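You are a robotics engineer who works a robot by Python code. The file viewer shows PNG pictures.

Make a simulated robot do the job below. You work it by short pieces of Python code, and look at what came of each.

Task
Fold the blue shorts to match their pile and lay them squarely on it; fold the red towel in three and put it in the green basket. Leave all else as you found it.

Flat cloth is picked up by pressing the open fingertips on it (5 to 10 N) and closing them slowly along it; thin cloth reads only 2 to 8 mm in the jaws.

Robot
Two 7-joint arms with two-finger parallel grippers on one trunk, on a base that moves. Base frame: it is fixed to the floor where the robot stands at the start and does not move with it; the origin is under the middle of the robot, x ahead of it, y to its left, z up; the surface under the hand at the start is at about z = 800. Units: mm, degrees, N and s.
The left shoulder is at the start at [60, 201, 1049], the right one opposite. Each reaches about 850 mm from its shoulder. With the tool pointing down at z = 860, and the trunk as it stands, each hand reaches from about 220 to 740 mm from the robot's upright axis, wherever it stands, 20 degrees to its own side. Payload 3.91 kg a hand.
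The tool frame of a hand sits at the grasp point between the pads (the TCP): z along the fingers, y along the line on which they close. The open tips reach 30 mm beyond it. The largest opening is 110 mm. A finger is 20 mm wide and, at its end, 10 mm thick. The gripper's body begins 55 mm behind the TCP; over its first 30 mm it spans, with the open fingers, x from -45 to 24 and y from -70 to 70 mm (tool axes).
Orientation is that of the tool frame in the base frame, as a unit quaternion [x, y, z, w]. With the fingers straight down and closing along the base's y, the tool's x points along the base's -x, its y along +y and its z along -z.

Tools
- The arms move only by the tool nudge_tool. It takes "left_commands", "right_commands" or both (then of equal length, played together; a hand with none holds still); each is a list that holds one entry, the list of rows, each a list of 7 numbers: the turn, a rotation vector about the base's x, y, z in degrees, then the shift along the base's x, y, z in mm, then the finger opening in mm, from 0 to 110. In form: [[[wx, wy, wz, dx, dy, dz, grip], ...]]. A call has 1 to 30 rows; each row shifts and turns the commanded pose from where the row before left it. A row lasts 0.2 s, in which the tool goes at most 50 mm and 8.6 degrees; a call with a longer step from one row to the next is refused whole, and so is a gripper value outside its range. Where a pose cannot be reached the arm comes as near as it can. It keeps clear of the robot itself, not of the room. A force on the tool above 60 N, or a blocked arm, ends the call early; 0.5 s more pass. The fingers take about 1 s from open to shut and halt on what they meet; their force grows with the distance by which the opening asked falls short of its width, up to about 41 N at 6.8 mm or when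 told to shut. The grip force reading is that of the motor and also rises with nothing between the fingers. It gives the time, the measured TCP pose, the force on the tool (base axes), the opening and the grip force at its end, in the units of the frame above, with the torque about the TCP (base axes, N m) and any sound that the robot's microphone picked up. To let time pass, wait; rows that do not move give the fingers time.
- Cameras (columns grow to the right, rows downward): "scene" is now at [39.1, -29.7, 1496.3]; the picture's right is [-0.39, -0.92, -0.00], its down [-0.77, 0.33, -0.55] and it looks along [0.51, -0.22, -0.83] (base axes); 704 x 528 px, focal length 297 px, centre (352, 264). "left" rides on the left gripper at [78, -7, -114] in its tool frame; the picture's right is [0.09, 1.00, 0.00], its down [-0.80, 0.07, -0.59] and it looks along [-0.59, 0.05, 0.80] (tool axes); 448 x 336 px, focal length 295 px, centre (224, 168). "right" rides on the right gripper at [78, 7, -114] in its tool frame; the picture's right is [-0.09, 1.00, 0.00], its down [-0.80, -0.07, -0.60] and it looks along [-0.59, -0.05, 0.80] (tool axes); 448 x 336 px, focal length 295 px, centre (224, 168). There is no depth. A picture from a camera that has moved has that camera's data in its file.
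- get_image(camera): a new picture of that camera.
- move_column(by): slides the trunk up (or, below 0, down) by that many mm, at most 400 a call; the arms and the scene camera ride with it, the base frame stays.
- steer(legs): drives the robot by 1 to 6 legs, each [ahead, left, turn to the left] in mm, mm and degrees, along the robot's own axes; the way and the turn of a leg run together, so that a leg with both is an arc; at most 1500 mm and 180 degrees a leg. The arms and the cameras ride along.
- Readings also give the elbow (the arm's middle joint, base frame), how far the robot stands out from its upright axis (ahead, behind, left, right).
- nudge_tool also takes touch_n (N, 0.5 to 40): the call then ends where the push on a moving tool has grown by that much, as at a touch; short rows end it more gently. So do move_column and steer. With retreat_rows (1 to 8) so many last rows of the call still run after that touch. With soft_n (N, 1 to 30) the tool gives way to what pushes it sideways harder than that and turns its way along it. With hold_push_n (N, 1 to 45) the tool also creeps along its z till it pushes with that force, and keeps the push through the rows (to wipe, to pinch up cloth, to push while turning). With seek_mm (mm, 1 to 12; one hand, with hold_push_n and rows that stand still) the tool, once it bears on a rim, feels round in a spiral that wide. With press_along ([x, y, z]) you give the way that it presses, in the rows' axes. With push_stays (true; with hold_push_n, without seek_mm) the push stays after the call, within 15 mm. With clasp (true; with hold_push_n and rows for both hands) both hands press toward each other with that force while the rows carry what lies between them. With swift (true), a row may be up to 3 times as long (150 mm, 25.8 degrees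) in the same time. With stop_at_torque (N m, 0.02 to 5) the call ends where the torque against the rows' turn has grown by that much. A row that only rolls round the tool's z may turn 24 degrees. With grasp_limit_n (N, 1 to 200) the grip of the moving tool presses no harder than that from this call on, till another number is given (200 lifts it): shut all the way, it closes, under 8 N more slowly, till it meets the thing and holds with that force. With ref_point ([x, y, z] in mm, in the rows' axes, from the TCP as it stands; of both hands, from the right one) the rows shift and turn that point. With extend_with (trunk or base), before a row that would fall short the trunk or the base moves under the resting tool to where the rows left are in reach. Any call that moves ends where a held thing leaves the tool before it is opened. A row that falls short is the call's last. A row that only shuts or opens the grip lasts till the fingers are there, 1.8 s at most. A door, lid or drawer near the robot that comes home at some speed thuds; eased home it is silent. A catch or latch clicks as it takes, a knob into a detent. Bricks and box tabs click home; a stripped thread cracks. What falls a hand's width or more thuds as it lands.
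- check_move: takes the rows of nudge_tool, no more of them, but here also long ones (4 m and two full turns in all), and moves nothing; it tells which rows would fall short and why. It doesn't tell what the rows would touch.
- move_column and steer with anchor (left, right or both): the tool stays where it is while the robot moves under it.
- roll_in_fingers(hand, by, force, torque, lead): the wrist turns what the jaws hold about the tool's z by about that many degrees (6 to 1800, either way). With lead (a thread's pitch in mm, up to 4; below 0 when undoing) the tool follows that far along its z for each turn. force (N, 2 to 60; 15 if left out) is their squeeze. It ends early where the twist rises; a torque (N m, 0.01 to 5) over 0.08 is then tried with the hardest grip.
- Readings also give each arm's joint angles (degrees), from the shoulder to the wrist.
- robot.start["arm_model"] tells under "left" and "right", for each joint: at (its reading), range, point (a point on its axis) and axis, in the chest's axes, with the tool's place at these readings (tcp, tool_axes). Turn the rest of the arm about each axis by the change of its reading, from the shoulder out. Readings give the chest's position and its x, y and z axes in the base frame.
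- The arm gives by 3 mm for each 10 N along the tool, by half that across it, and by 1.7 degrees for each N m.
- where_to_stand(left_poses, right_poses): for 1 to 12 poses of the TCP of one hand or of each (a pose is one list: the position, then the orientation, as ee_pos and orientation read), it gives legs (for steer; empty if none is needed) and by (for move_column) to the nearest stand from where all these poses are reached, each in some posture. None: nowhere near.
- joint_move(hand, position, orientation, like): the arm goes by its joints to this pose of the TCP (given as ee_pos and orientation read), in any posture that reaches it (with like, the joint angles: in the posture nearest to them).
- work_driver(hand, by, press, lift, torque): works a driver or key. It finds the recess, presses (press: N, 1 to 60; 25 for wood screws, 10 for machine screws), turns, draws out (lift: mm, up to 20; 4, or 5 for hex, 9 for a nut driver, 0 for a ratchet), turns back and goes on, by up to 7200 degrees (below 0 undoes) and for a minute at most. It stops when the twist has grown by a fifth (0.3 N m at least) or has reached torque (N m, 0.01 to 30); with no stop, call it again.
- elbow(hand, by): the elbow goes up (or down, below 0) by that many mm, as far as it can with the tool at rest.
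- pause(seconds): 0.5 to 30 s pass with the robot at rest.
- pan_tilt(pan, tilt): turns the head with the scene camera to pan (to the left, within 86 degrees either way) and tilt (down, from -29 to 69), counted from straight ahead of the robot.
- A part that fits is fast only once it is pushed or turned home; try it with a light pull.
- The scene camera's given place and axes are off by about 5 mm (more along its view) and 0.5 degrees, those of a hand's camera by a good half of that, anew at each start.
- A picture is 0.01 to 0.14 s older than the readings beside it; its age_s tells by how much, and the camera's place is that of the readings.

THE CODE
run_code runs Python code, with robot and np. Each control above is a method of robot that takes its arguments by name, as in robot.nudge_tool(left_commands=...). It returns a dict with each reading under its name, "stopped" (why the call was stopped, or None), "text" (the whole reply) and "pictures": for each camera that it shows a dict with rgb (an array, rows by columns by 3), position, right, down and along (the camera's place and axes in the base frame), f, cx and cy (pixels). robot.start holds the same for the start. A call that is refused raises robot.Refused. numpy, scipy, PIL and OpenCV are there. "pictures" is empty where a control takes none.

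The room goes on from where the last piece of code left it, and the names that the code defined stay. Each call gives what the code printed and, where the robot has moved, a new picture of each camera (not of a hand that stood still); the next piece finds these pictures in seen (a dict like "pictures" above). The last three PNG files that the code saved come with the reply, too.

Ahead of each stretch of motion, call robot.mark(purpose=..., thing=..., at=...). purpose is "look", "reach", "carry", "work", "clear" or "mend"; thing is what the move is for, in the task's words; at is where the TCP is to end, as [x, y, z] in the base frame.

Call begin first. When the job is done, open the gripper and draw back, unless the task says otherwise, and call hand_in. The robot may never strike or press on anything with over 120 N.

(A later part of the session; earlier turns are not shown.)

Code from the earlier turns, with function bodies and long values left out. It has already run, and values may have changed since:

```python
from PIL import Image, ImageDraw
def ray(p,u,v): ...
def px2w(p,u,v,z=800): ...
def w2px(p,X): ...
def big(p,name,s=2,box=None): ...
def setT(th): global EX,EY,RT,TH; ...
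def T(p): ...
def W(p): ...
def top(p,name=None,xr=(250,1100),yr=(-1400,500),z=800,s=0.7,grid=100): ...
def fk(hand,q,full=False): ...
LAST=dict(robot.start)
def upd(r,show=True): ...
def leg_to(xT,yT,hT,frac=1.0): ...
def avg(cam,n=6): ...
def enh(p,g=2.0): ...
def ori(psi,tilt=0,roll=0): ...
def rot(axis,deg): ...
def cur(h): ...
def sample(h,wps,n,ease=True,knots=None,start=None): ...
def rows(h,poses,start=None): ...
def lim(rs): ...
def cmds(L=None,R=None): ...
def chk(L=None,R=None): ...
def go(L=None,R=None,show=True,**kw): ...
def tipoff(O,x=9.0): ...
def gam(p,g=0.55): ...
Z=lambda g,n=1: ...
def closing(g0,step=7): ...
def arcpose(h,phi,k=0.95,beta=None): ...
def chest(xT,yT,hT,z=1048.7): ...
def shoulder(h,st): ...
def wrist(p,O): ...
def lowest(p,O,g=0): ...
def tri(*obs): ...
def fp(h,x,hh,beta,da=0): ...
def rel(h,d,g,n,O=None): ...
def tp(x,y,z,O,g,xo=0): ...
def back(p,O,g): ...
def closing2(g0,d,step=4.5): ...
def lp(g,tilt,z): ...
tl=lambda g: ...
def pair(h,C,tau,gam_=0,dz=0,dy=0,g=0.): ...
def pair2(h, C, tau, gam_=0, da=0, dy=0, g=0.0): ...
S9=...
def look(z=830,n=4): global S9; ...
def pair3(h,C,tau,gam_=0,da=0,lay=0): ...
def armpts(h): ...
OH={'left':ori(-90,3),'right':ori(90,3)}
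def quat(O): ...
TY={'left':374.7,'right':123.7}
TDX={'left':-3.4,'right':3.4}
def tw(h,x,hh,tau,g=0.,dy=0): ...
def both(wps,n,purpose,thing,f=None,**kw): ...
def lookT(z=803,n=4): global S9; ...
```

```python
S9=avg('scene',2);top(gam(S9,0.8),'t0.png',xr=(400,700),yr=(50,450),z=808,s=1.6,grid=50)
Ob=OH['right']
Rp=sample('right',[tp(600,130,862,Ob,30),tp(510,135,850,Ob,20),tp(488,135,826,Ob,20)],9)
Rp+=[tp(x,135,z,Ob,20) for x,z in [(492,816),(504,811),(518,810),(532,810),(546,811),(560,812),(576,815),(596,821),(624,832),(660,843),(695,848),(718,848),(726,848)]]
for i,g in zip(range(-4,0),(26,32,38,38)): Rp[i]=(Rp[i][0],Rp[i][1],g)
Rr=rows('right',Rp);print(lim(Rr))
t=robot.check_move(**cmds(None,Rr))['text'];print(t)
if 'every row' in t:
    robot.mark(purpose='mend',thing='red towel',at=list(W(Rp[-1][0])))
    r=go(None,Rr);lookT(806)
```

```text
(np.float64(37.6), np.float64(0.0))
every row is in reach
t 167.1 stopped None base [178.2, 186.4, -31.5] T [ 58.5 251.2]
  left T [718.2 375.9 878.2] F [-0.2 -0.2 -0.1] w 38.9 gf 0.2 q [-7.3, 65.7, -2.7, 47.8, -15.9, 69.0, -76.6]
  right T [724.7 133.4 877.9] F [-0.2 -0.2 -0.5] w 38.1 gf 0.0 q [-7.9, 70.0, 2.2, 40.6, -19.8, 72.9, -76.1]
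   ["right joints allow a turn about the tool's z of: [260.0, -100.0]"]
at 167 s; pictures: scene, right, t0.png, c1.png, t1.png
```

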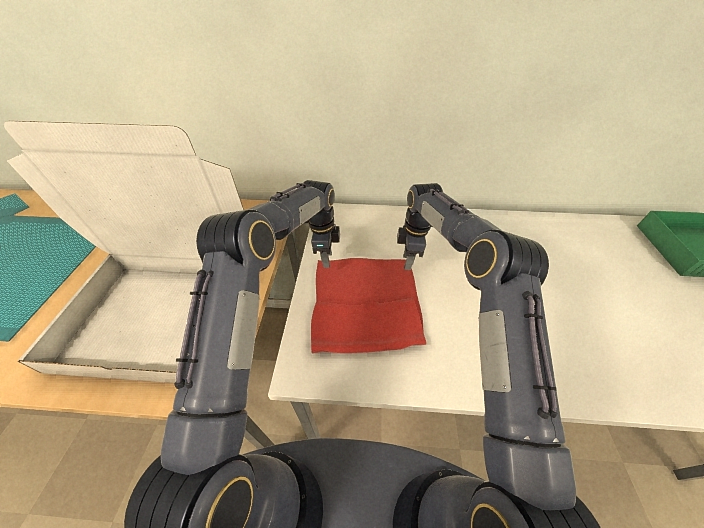

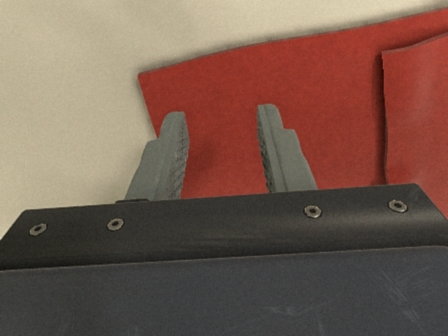

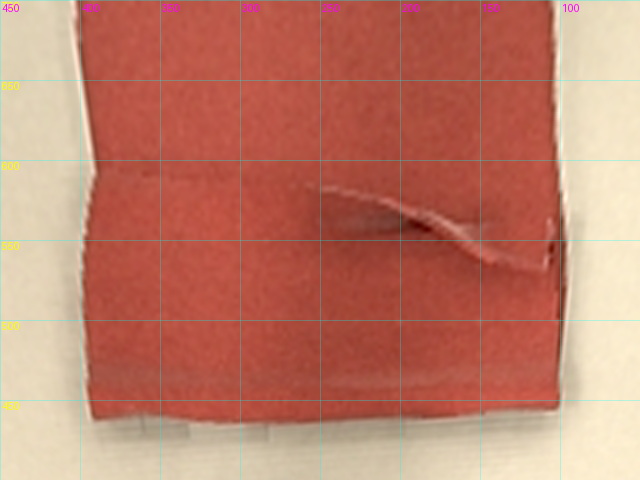

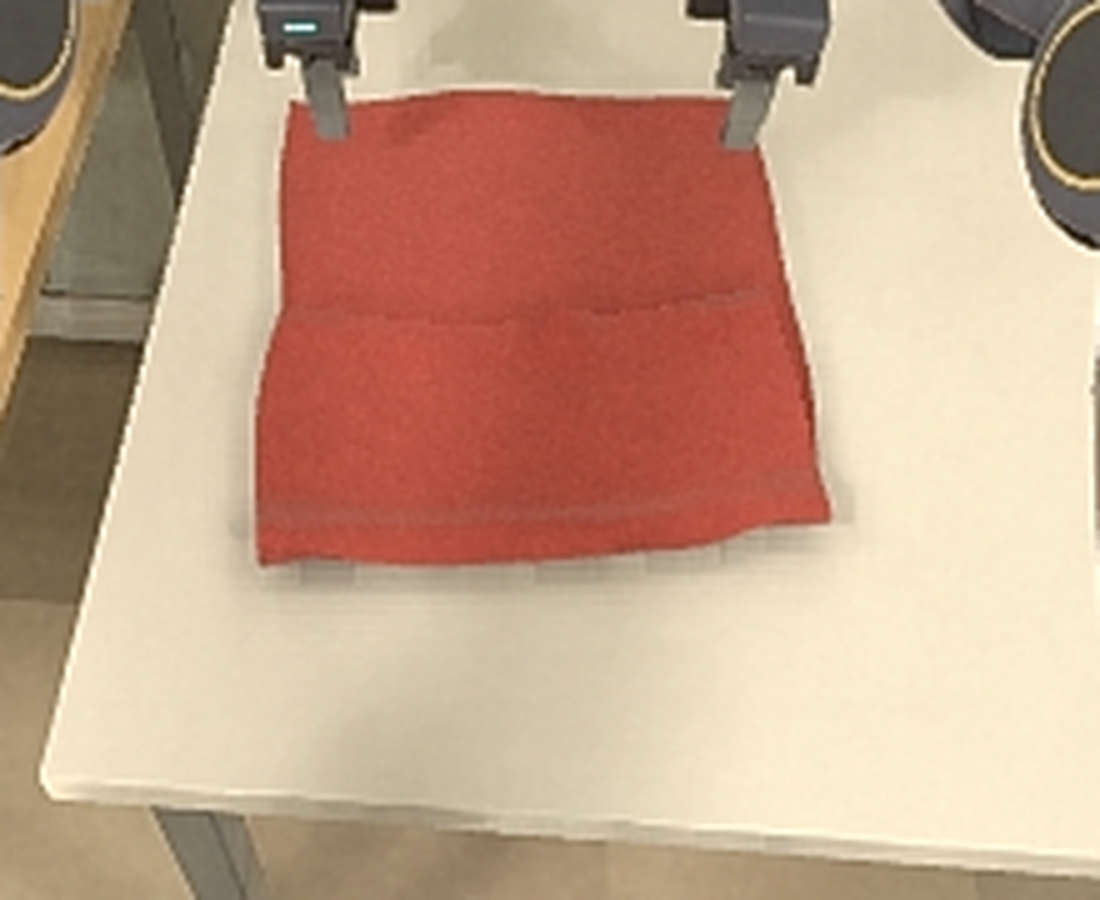

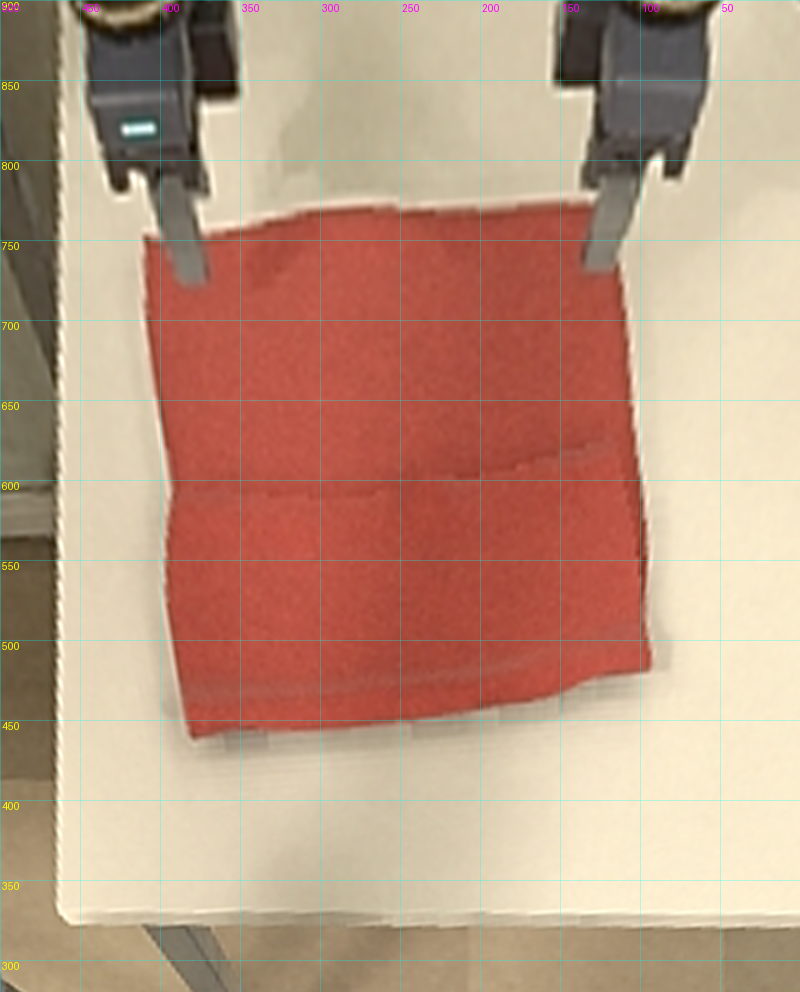

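```python
S9=avg('scene',12);R12=avg('right')
a=S9['rgb'][285:365,300:440].astype(float);g=a[...,0];g=np.clip((g-110)/(200-110),0,1)*255
Image.fromarray(g.astype(np.uint8)).resize((1260,720),Image.LANCZOS).save('c1.png')
big(gam(S9,0.8),'c2.png',s=14,box=(370,290,440,360))
big(gam(R12,0.7),'c3.png',s=4,box=(248,0,448,200))
```

```text
at 167 s; pictures: c1.png, c2.png, c3.png
```

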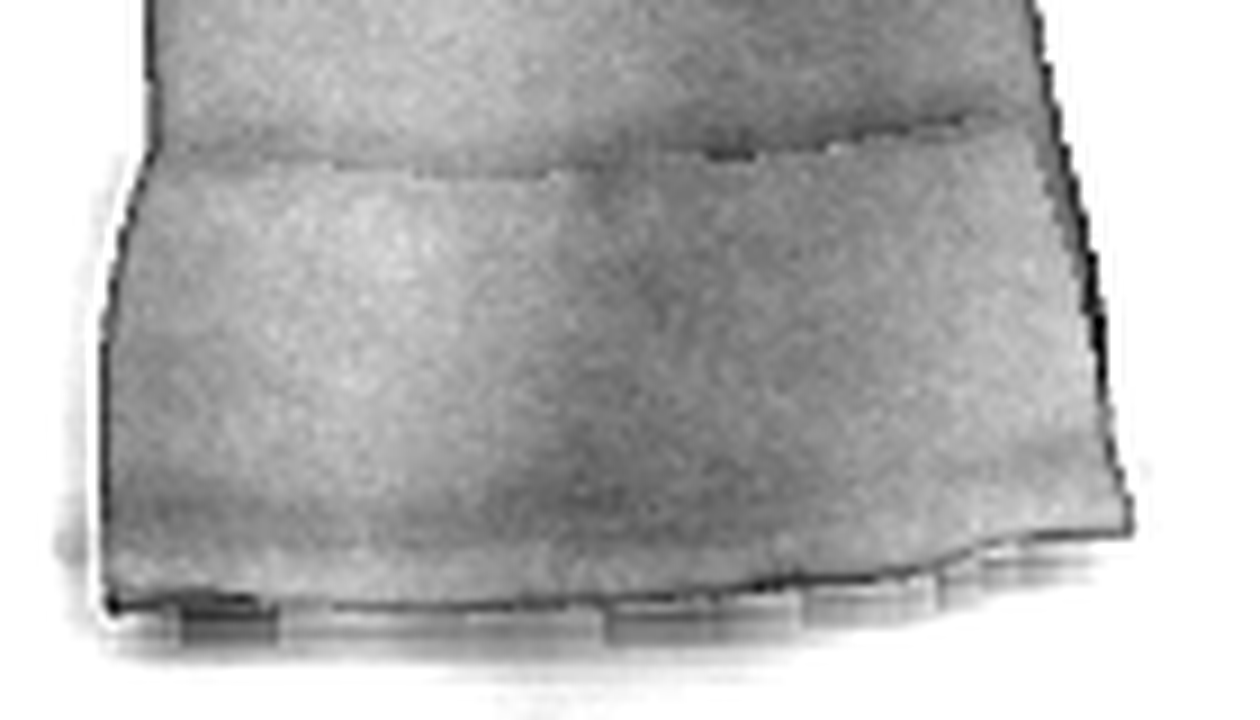

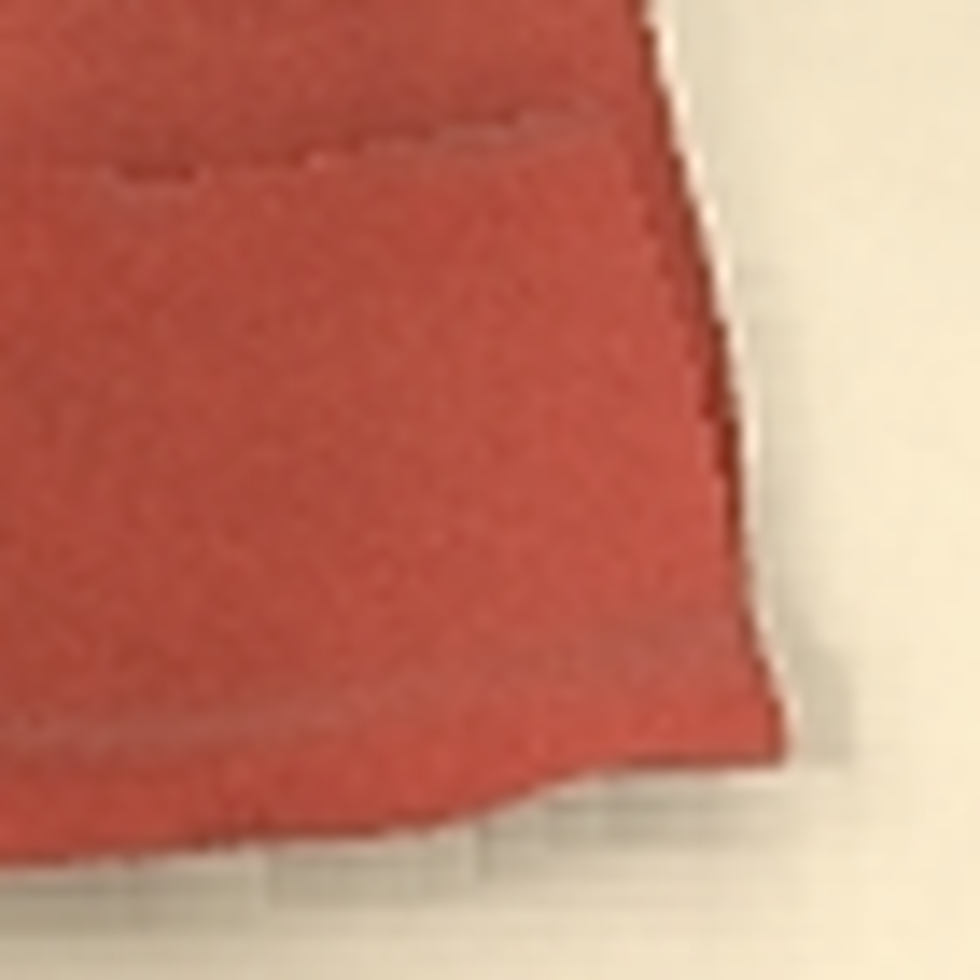

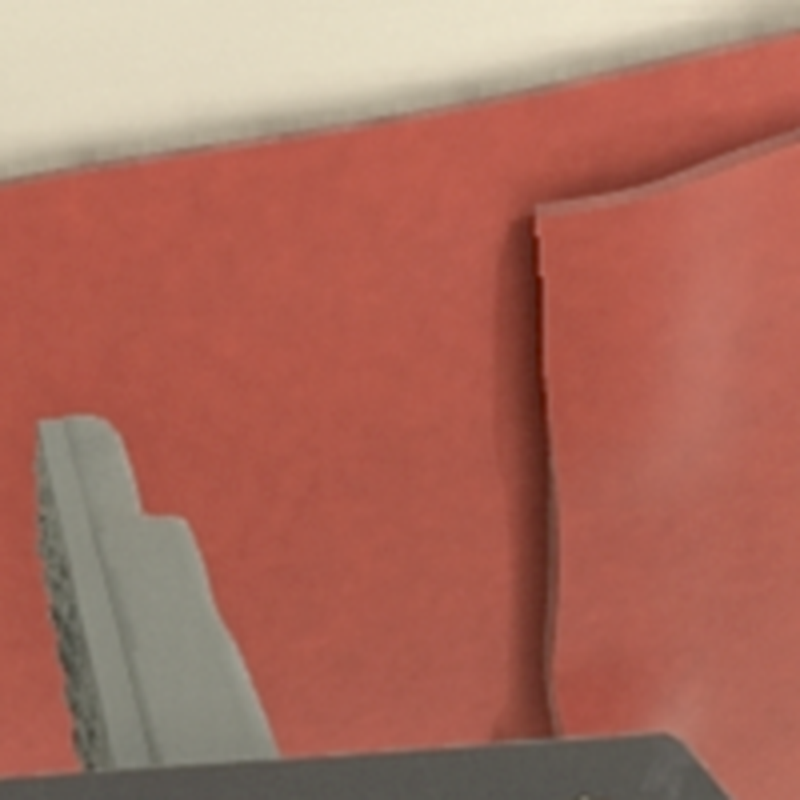

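```python
O2=ori(90,32)
Rp=sample('right',[tp(600,105,860,ori(90,15),24),tp(490,92,838,O2,24)],11)
Rr=rows('right',Rp);print(lim(Rr),lowest(*Rp[-1][:2]))
t=robot.check_move(**cmds(None,Rr))['text'];print(t)
if 'every row' in t:
    robot.mark(purpose='mend',thing='red towel',at=list(W(Rp[-1][0])))
    r=go(None,Rr);R12=avg('right');big(gam(R12,0.7),'c1.png',s=3,box=(0,0,448,210))
```

```text
(np.float64(28.5), np.float64(4.2)) {'cam': 919, 'body': 897, 'tips': 833}
every row is in reach
t 169.8 stopped None base [178.2, 186.4, -31.5] T [ 58.5 251.2]
  left T [718.2 376.  878.4] F [-0.4 -0.1 -0.1] w 38.9 gf 0.1 q [-7.2, 65.8, -2.7, 47.4, -15.9, 69.2, -76.7]
  right T [490.4  76.2 864. ] F [ 0.1 -0.1 -0.7] w 23.1 gf 0.0 q [27.1, 38.2, 20.8, 108.5, -1.7, 38.1, -99.9]
   ["right joints allow a turn about the tool's z of: [320.0, -120.0]"]
at 170 s; pictures: scene, right, c1.png
```

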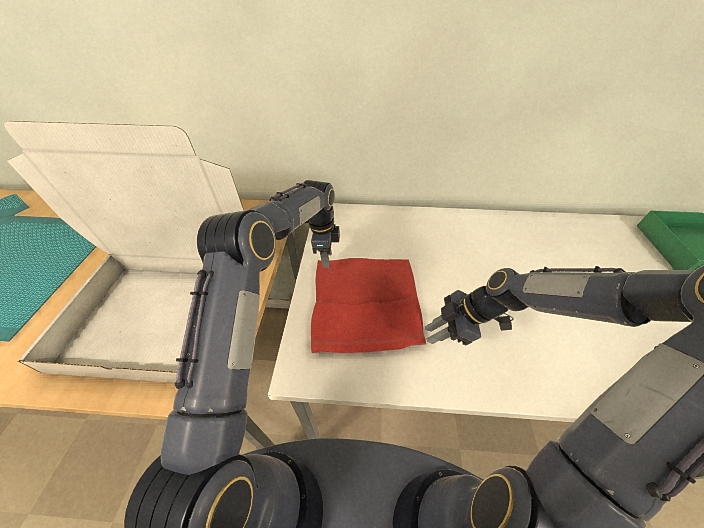

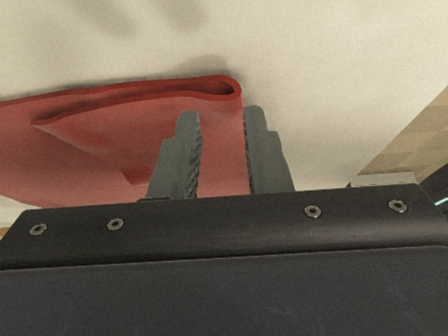

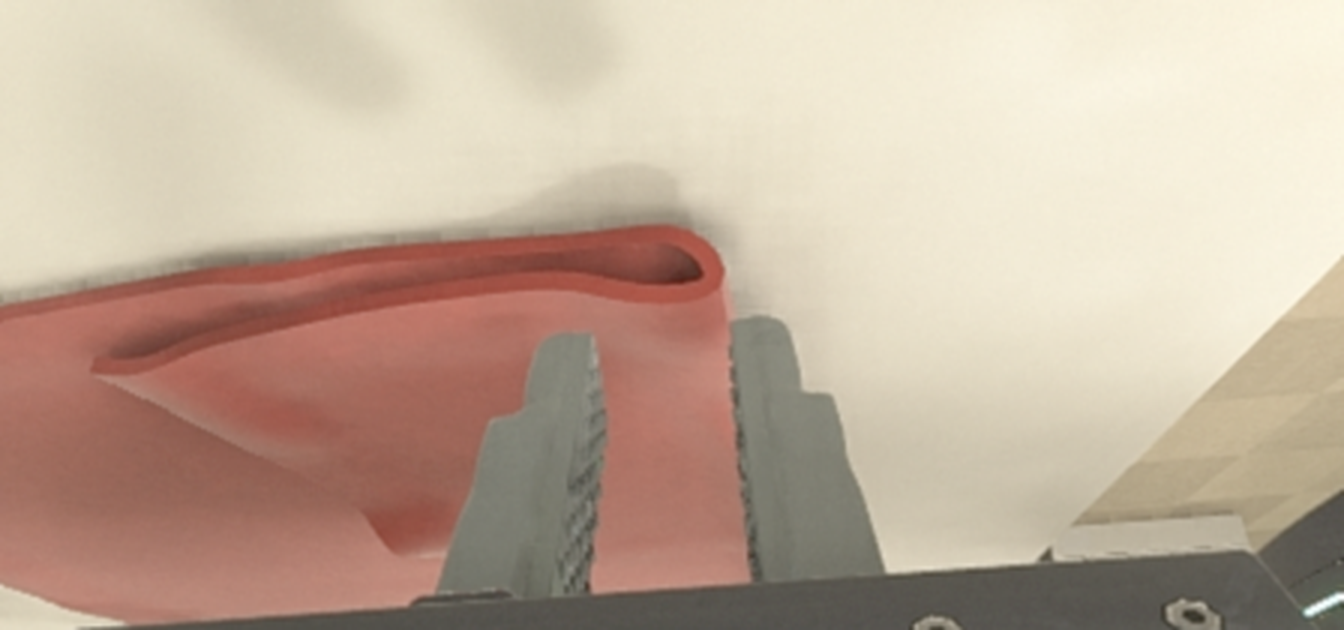

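```python
O3=ori(90,4)
Rp=sample('right',[tp(508,122,832,ori(90,12),24),tp(512,132,810,O3,24)],7)
Rr=rows('right',Rp);print(lim(Rr))
robot.mark(purpose='mend',thing='red towel',at=list(W([482,130,836])))
r=go(None,Rr,show=False)
d=list(W([-6.0,0,0]))
r=go(None,Z(24,4)+[[0,0,0]+d+[24]]*5,hold_push_n=4,press_along=[0,0,-1]);lookT(806)
```

```text
(np.float64(15.7), np.float64(4.9))
t 173.6 stopped None base [178.2, 186.4, -31.5] T [ 58.5 251.2]
  left T [718.2 376.4 878.4] F [-0.5 -0.2  0.2] w 38.9 gf 0.1 q [-7.2, 65.9, -2.7, 47.5, -15.9, 69.1, -76.7]
  right T [483.3 129.9 837.6] F [ 1.7 -0.1  3.6] w 23.1 gf 0.0 q [-15.7, 42.6, -6.7, 111.4, -22.7, 30.5, -60.4]
   ["right joints allow a turn about the tool's z of: [310.0, -140.0]"]
at 174 s; pictures: scene, right, c1.png, t1.png
```

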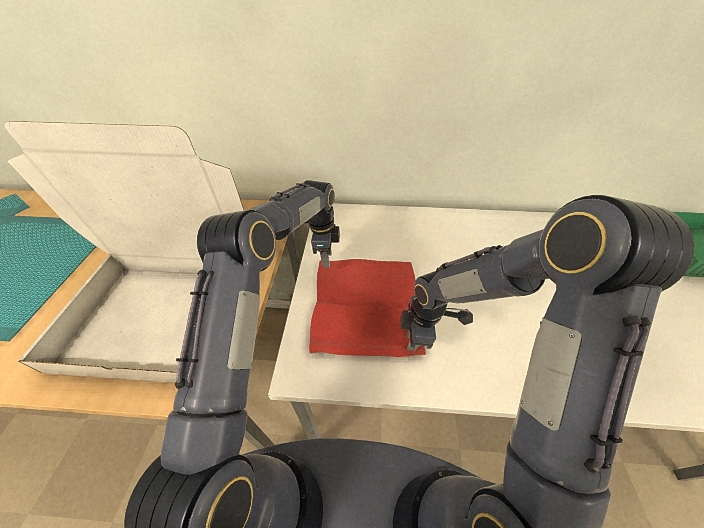

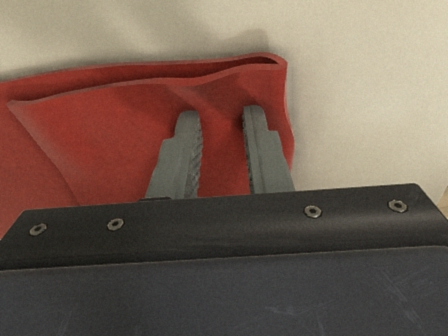

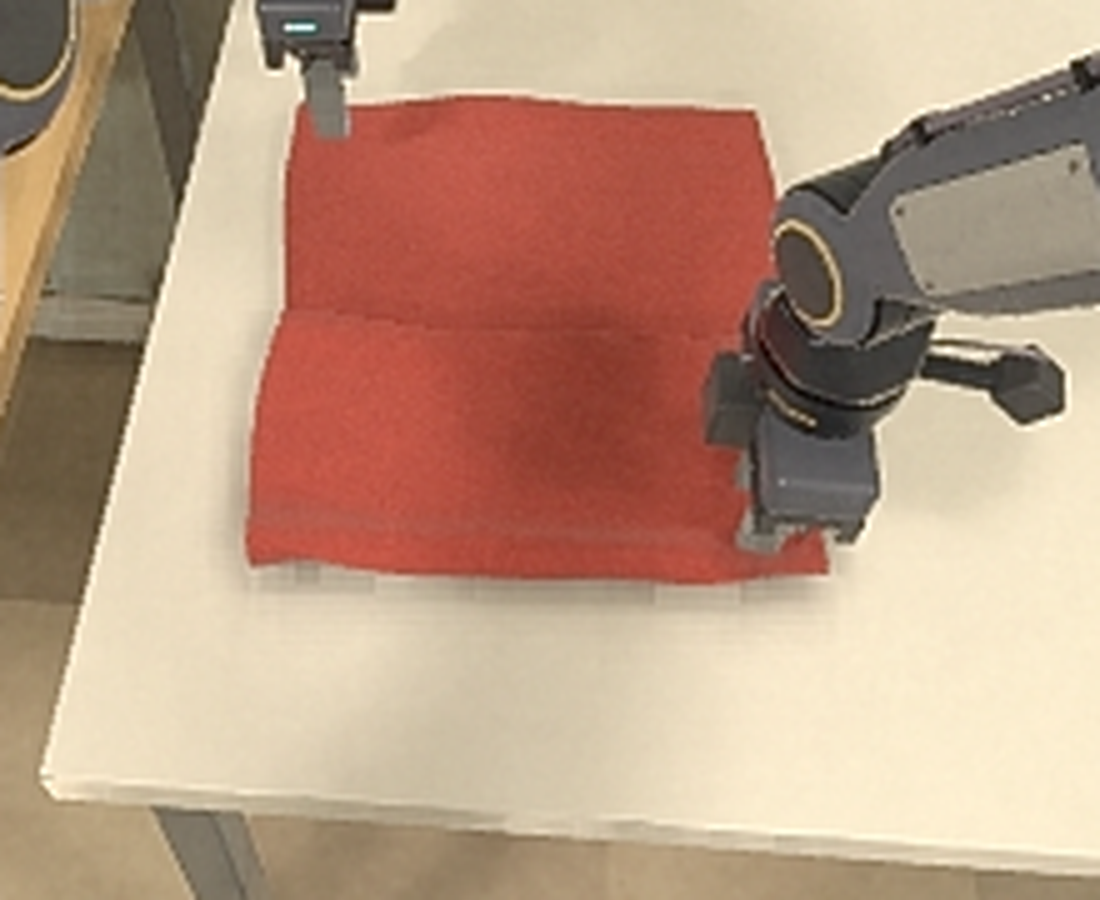

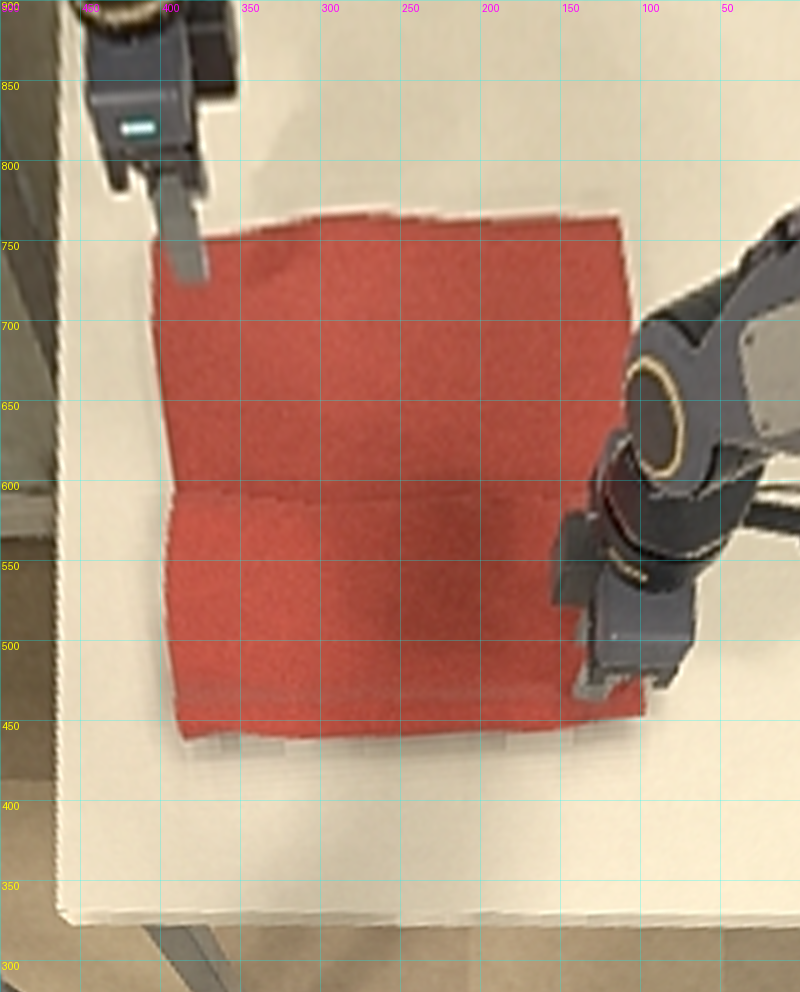

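```python
pr,Or=cur('right');n=13
Rp=sample('right',[(pr+[6,0,32],Or,26),tp(690,135,858,OH['right'],38),tp(739,135,835,OH['right'],38),tp(740,135,810,OH['right'],38)],n)
Lp=sample('left',[tp(728,379,810,OH['left'],38)],n)
Lr=rows('left',Lp);Rr=rows('right',Rp);print(lim(Lr),lim(Rr))
t=robot.check_move(**cmds(Lr+[[0,0,0,0,0,-8,38]],Rr+[[0,0,0,0,0,-8,38]]))['text'];print(t)
if 'every row' in t:
    robot.mark(purpose='reach',thing='red towel',at=list(W(Rp[-1][0])))
    r=go(Lr,Rr)
    L11=avg('left');R11=avg('right');lookT(806)
    top(L11,'t1.png',xr=(680,800),yr=(320,440),s=4,z=803,grid=20);top(R11,'t2.png',xr=(680,800),yr=(70,190),s=4,z=803,grid=20)
```

```text
(np.float64(3.8), np.float64(0.0)) (np.float64(37.3), np.float64(0.2))
every row is in reach
t 176.9 stopped None base [178.2, 186.4, -31.5] T [ 58.5 251.2]
  left T [727.8 380.5 840.1] F [-0.4 -0.3  0.1] w 38.9 gf 0.1 q [-5.2, 70.6, -2.4, 44.2, -15.8, 67.1, -78.0]
  right T [739.5 133.4 838.3] F [-0.1 -0.2 -0.6] w 39.1 gf 0.1 q [-7.2, 77.3, 0.0, 32.7, -17.7, 73.1, -78.2]
   ["left joints allow a turn about the tool's z of: [100.0, -270.0]", "right joints allow a turn about the tool's z of: [260.0, -100.0]"]
at 177 s; pictures: scene, right, left, c1.png, t1.png, t2.png
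```

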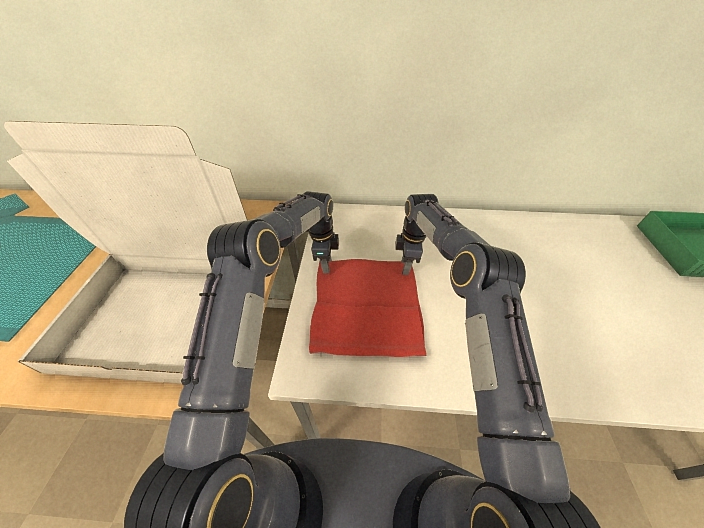

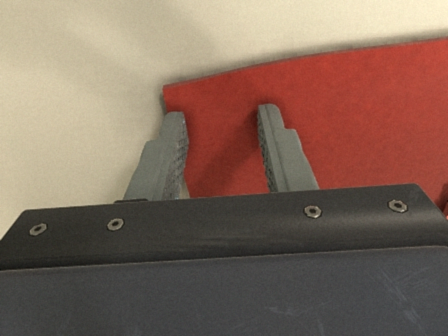

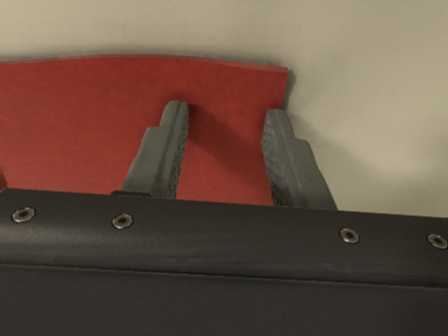

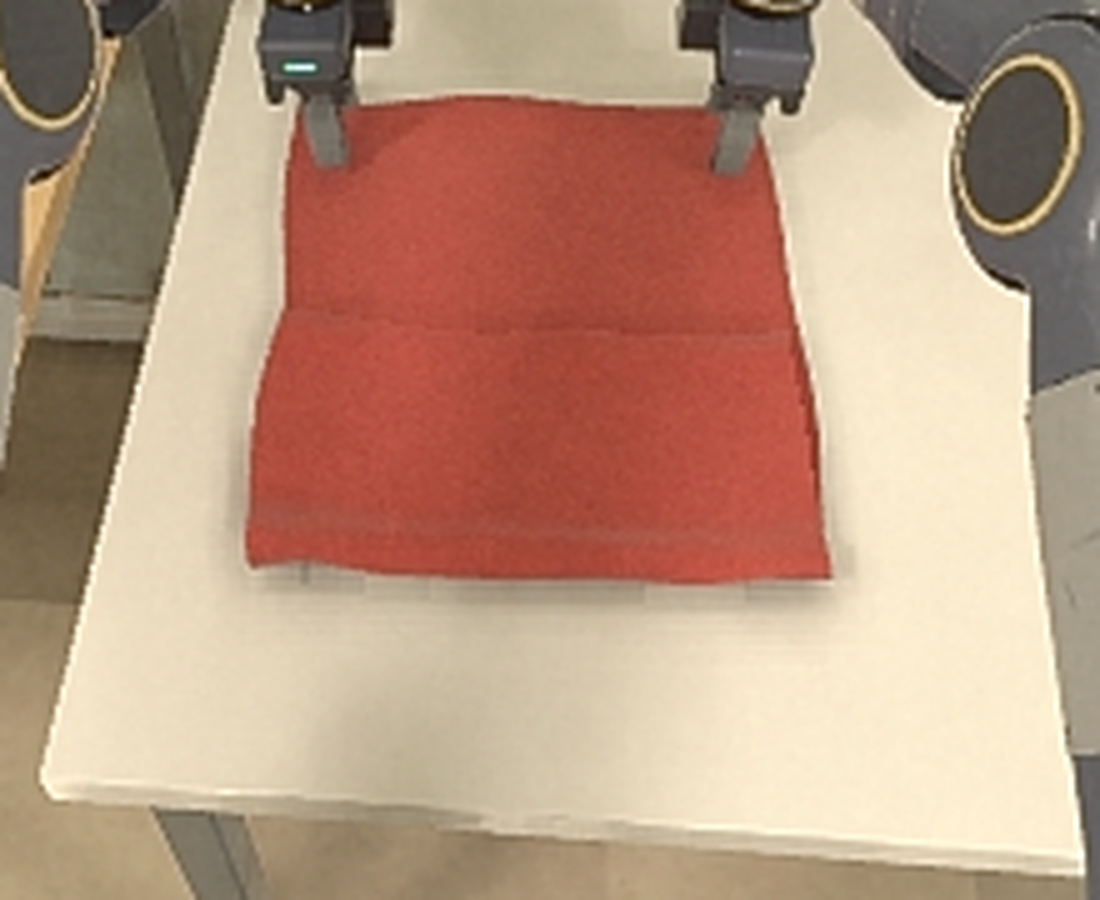

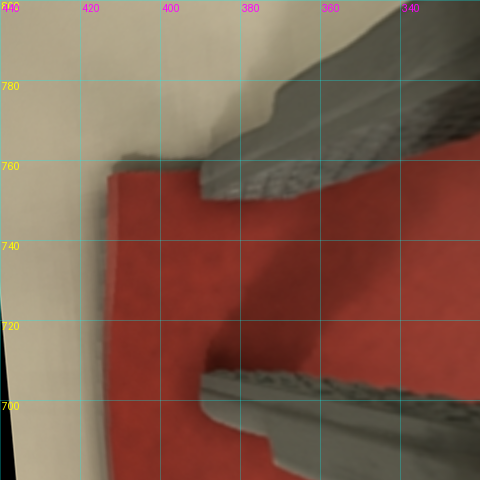

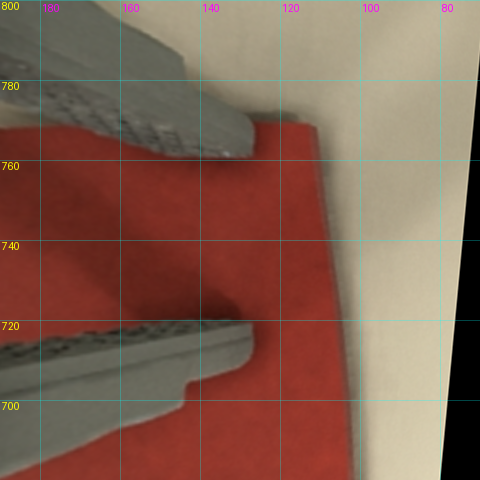

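```python
robot.mark(purpose='work',thing='red towel',at=list(W([721,380,834])))
Lp=sample('left',[tp(735,382,808,OH['left'],32)],2,ease=False);Rp=sample('right',[tp(746,133,808,OH['right'],32)],2,ease=False)
r=go(rows('left',Lp),rows('right',Rp),show=False)
r=go(Z(32,4),Z(32,4),hold_push_n=7,press_along=[0,0,-1])
c=closing2(32,np.array([-2.3,0,0]));print([x[6] for x in c])
r=go(c,c,hold_push_n=7,press_along=[0,0,-1])
```

```text
t 179.8 stopped None base [178.2, 186.4, -31.5] T [ 58.5 251.2]
  left T [735.5 383.6 833.5] F [-0.2 -0.2  6.6] w 32.0 gf 0.1 q [-4.5, 73.1, -2.3, 40.2, -15.8, 68.4, -78.9]
  right T [745.2 131.6 833.5] F [0.2 0.  7.3] w 32.1 gf 0.2 q [-6.8, 79.7, 0.2, 28.5, -17.7, 74.7, -79.6]
   ["left joints allow a turn about the tool's z of: [100.0, -270.0]", "right joints allow a turn about the tool's z of: [260.0, -90.0]"]
[27.5, 23.0, 18.5, 14.0, 9.5, 2.0, 0]
t 186.1 stopped None base [178.2, 186.4, -31.5] T [ 58.5 251.2]
  left T [722.2 383.2 833.7] F [-0.2 -2.   7.3] w 0.0 gf 10.5 q [-4.9, 69.8, -2.6, 47.2, -16.1, 64.5, -77.7]
  right T [731.9 132.3 834. ] F [0.9 1.6 6.8] w 2.2 gf 40.9 q [-7.0, 75.6, 0.0, 37.0, -17.8, 70.3, -78.0]
   ["left joints allow a turn about the tool's z of: [100.0, -270.0]", "right joints allow a turn about the tool's z of: [260.0, -100.0]"]
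at 186 s; pictures: scene, right, left
```

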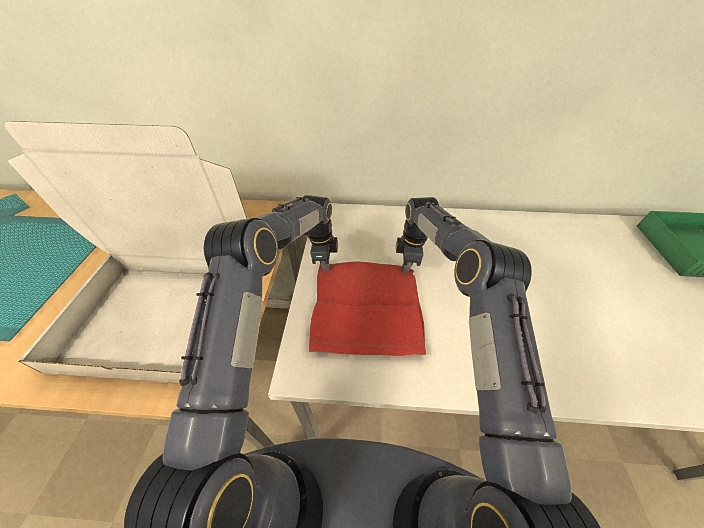

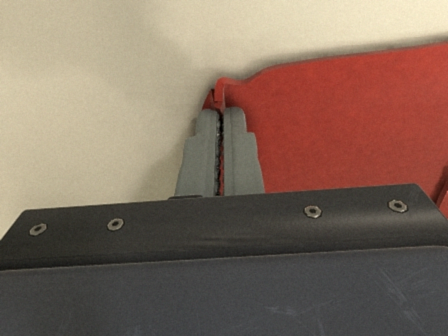

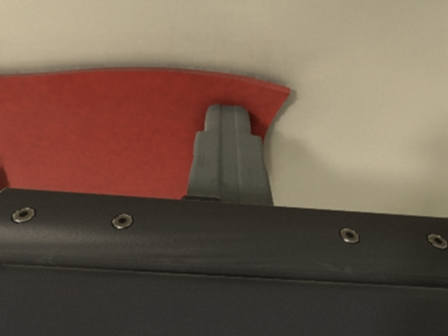

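```python
L11=avg('left');R11=avg('right');lookT(806)
big(gam(R11,0.7),'c1.png',s=7,box=(150,40,310,160))
top(L11,'t2.png',xr=(660,780),yr=(320,440),s=4,z=803,grid=20)
```

```text
at 186 s; pictures: t1.png, c1.png, t2.png
```

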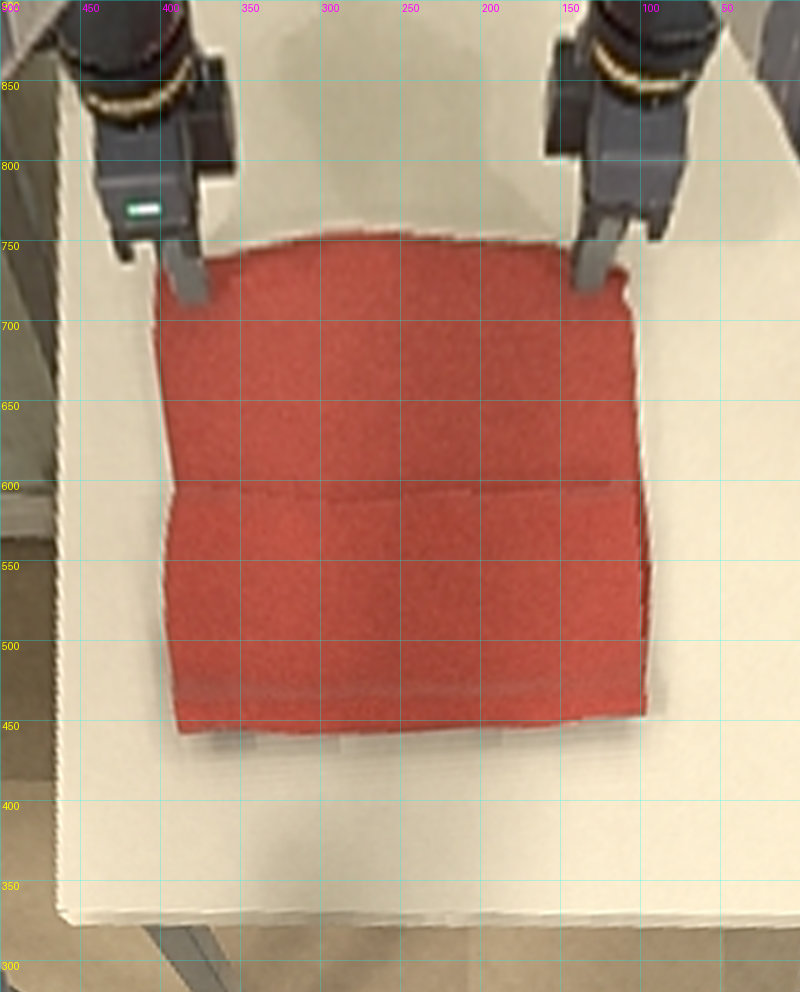

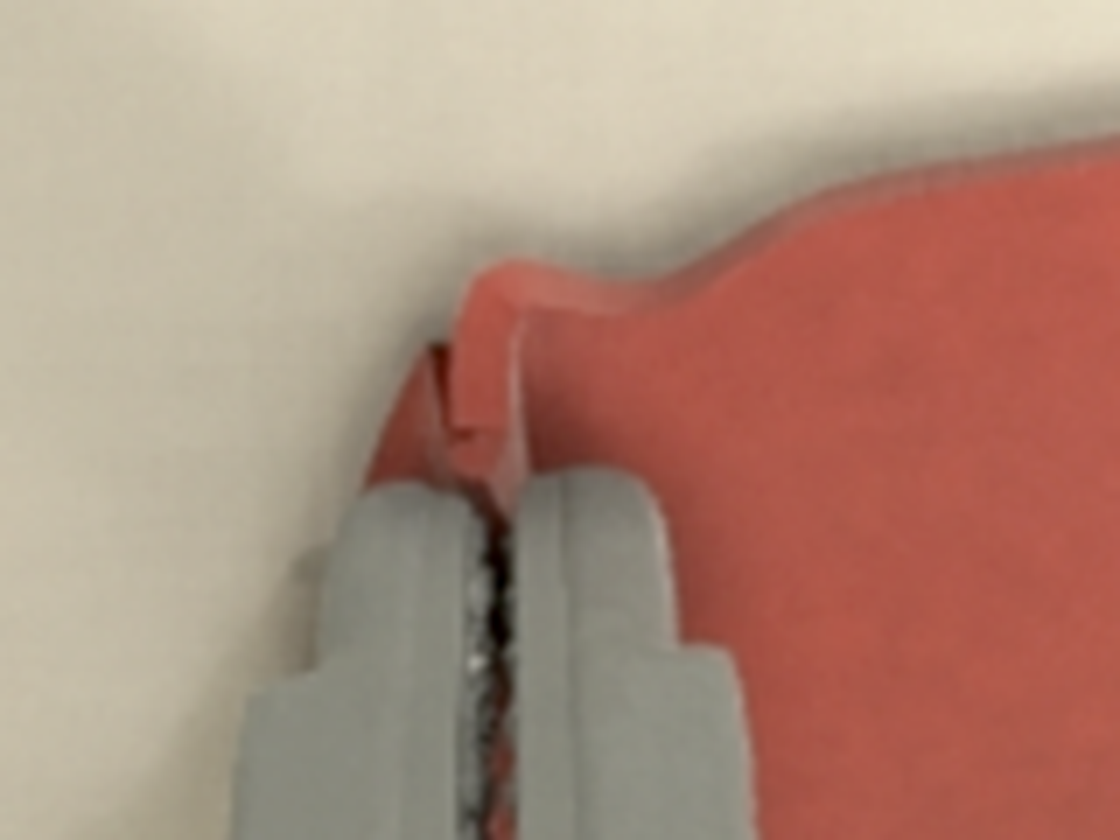

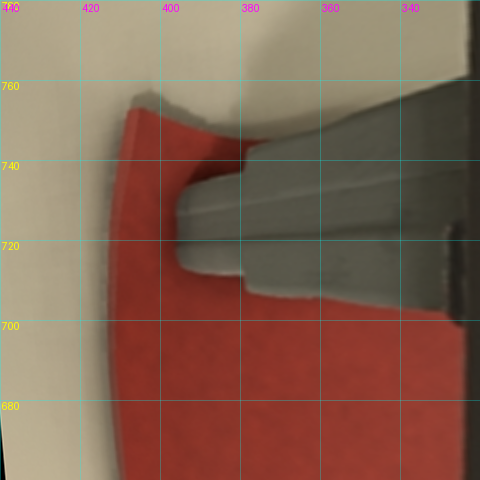

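```python
robot.mark(purpose='mend',thing='red towel',at=list(W([722,383,834])))
Lp=[tp(723,382,812,OH['left'],10),tp(726,382,820,OH['left'],30),tp(728,382,821,OH['left'],42),tp(728,382,818,OH['left'],42),tp(728,382,813,OH['left'],42)]
r=go(rows('left',Lp),None)
L11=avg('left');top(L11,'t2.png',xr=(660,780),yr=(320,440),s=4,z=803,grid=20)
```

```text
t 187.5 stopped None base [178.2, 186.4, -31.5] T [ 58.5 251.2]
  left T [727.  384.6 839.8] F [-0.5 -0.4 -0.2] w 41.8 gf 0.1 q [-5.0, 70.6, -2.5, 44.1, -16.2, 67.4, -78.5]
  right T [731.9 132.2 834. ] F [0.6 1.1 6.5] w 2.2 gf 41.1 q [-7.0, 75.5, 0.0, 37.2, -17.9, 70.3, -77.9]
   ["left joints allow a turn about the tool's z of: [100.0, -270.0]"]
at 187 s; pictures: scene, left, t2.png
```

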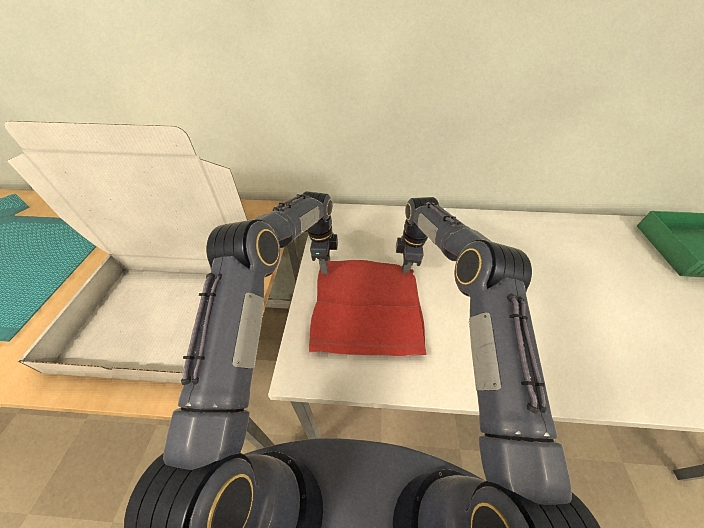

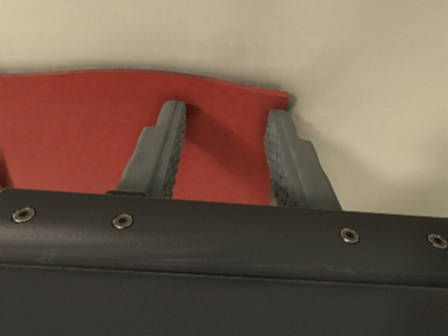

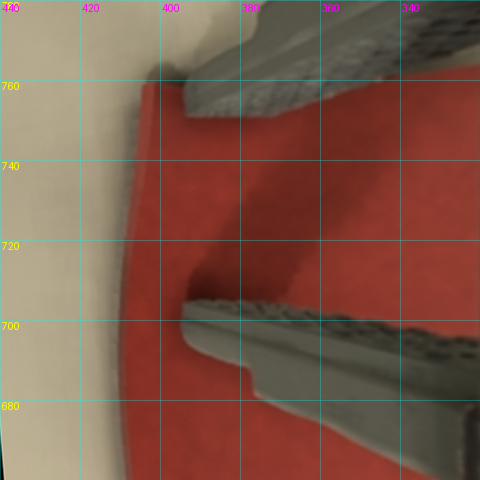

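```python
r=go(Z(42,5),None,hold_push_n=8,press_along=[0,0,-1],show=False)
c=closing2(42,np.array([-1.2,0,0]));print([x[6] for x in c])
r=go(c,None,hold_push_n=8,press_along=[0,0,-1]);lookT(806)
```

```text
[37.5, 33.0, 28.5, 24.0, 19.5, 15.0, 10.5, 2.0, 0]
t 191.0 stopped None base [178.2, 186.4, -31.5] T [ 58.5 251.2]
  left T [719.4 384.4 833.5] F [1.4 0.2 8.2] w 4.2 gf 41.4 q [-4.8, 69.6, -2.5, 47.5, -16.3, 65.0, -78.0]
  right T [731.8 132.1 834. ] F [1.  1.3 6.6] w 2.2 gf 40.8 q [-7.0, 75.6, 0.0, 37.1, -17.8, 70.3, -77.9]
   ["left joints allow a turn about the tool's z of: [100.0, -270.0]"]
at 191 s; pictures: scene, left, c1.png, t1.png
```

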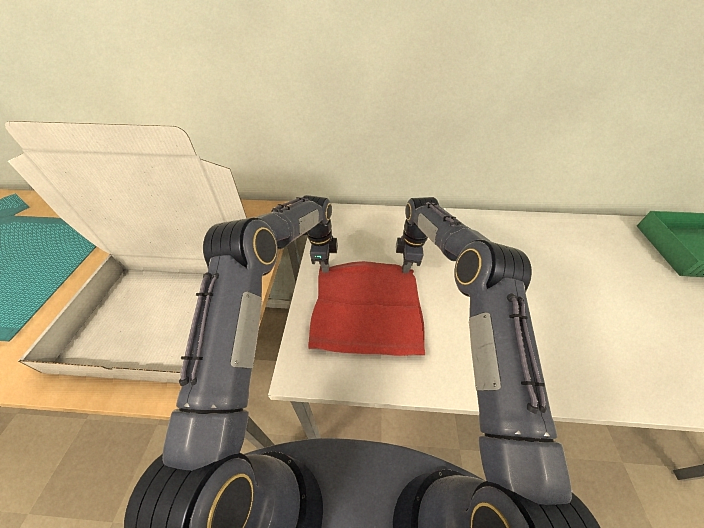

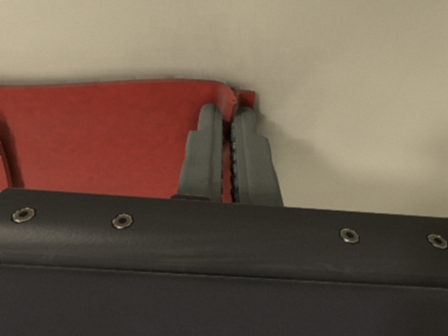

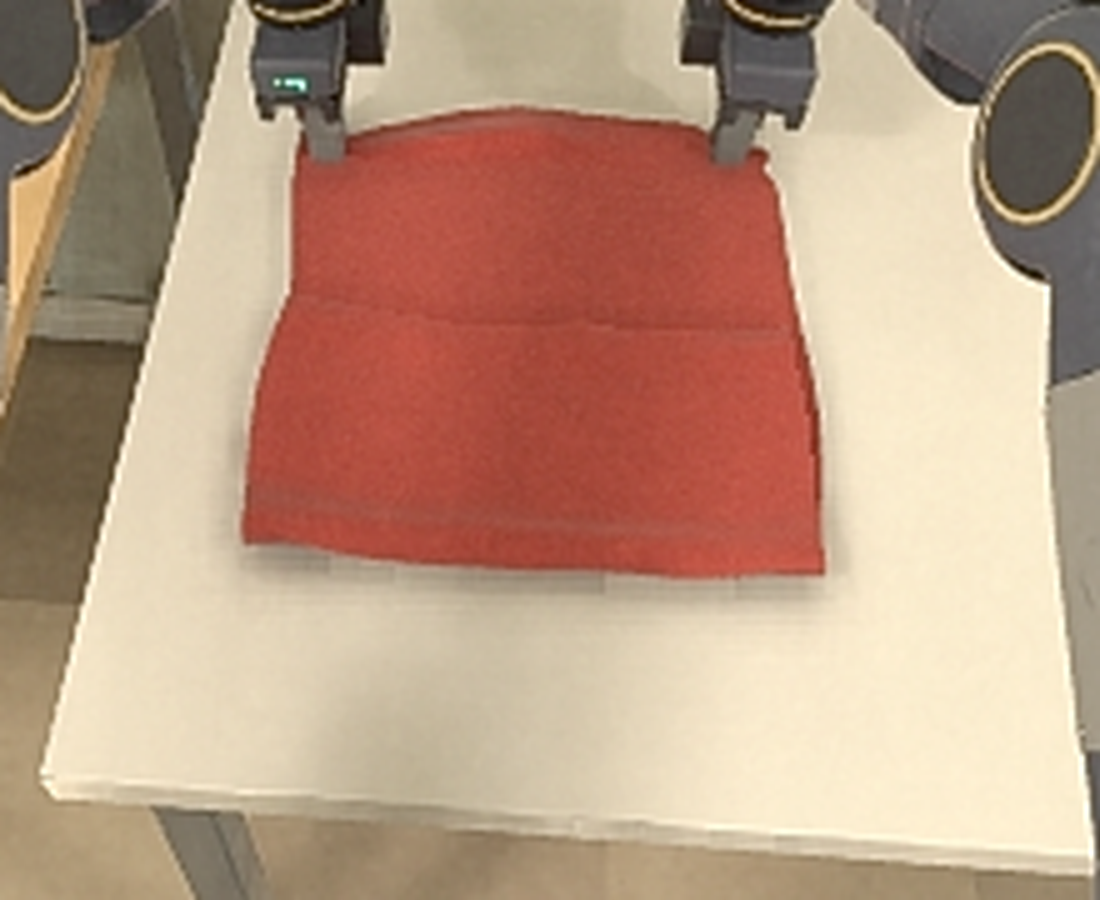

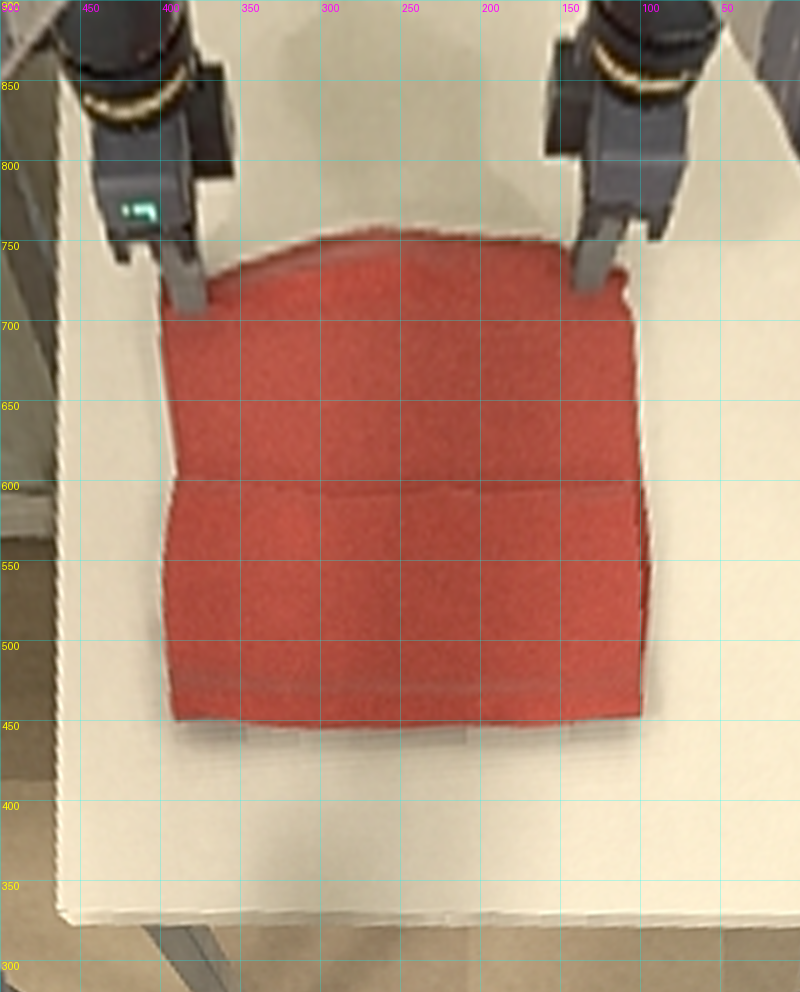

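```python
LL={'left':106.,'right':120.};TY2={'left':383.,'right':133.5}
def tw2(h,a,b,c,d,tau,dy,g=0.):
    L=LL[h];x=a*L+b;hh=c*L+d;O=rot([0,1,0],-tau)@OH[h]
    return (np.array([611-x,TY2[h]+dy,803.5+hh])-30*O[:,2],O,g)
r=both([(-0.66,0,0.5,0,4,0),(0,0,1,4,16,-4),(0.42,0,0.58,20,30,-7),(1,-11,0,37,44,-10)],17,'work','red towel',f=tw2);lookT(815)
print(T(LAST['left_elbow']),T(LAST['right_elbow']))
```

```text
(np.float64(23.8), np.float64(4.2)) (np.float64(25.9), np.float64(4.7))
every row is in reach
t 196.2 stopped None base [178.2, 186.4, -31.5] T [ 58.5 251.2]
  left T [492.8 374.5 857.6] F [ 0.  -0.7 -0.2] w 4.1 gf 41.2 q [-40.3, 48.3, -31.6, 137.2, 10.8, -38.1, -83.2]
  right T [480.3 121.  857.5] F [-1.2  0.5  0.3] w 2.0 gf 40.9 q [-64.0, 68.3, -58.4, 138.4, -19.9, -42.3, -35.4]
   ["left joints allow a turn about the tool's z of: [0.0, -360.0]", "right joints allow a turn about the tool's z of: [360.0, 0.0]"]
[ 316.2  372.9 1316. ] [ 259.   269.3 1263. ]
at 196 s; pictures: scene, right, left, c1.png, t1.png
```

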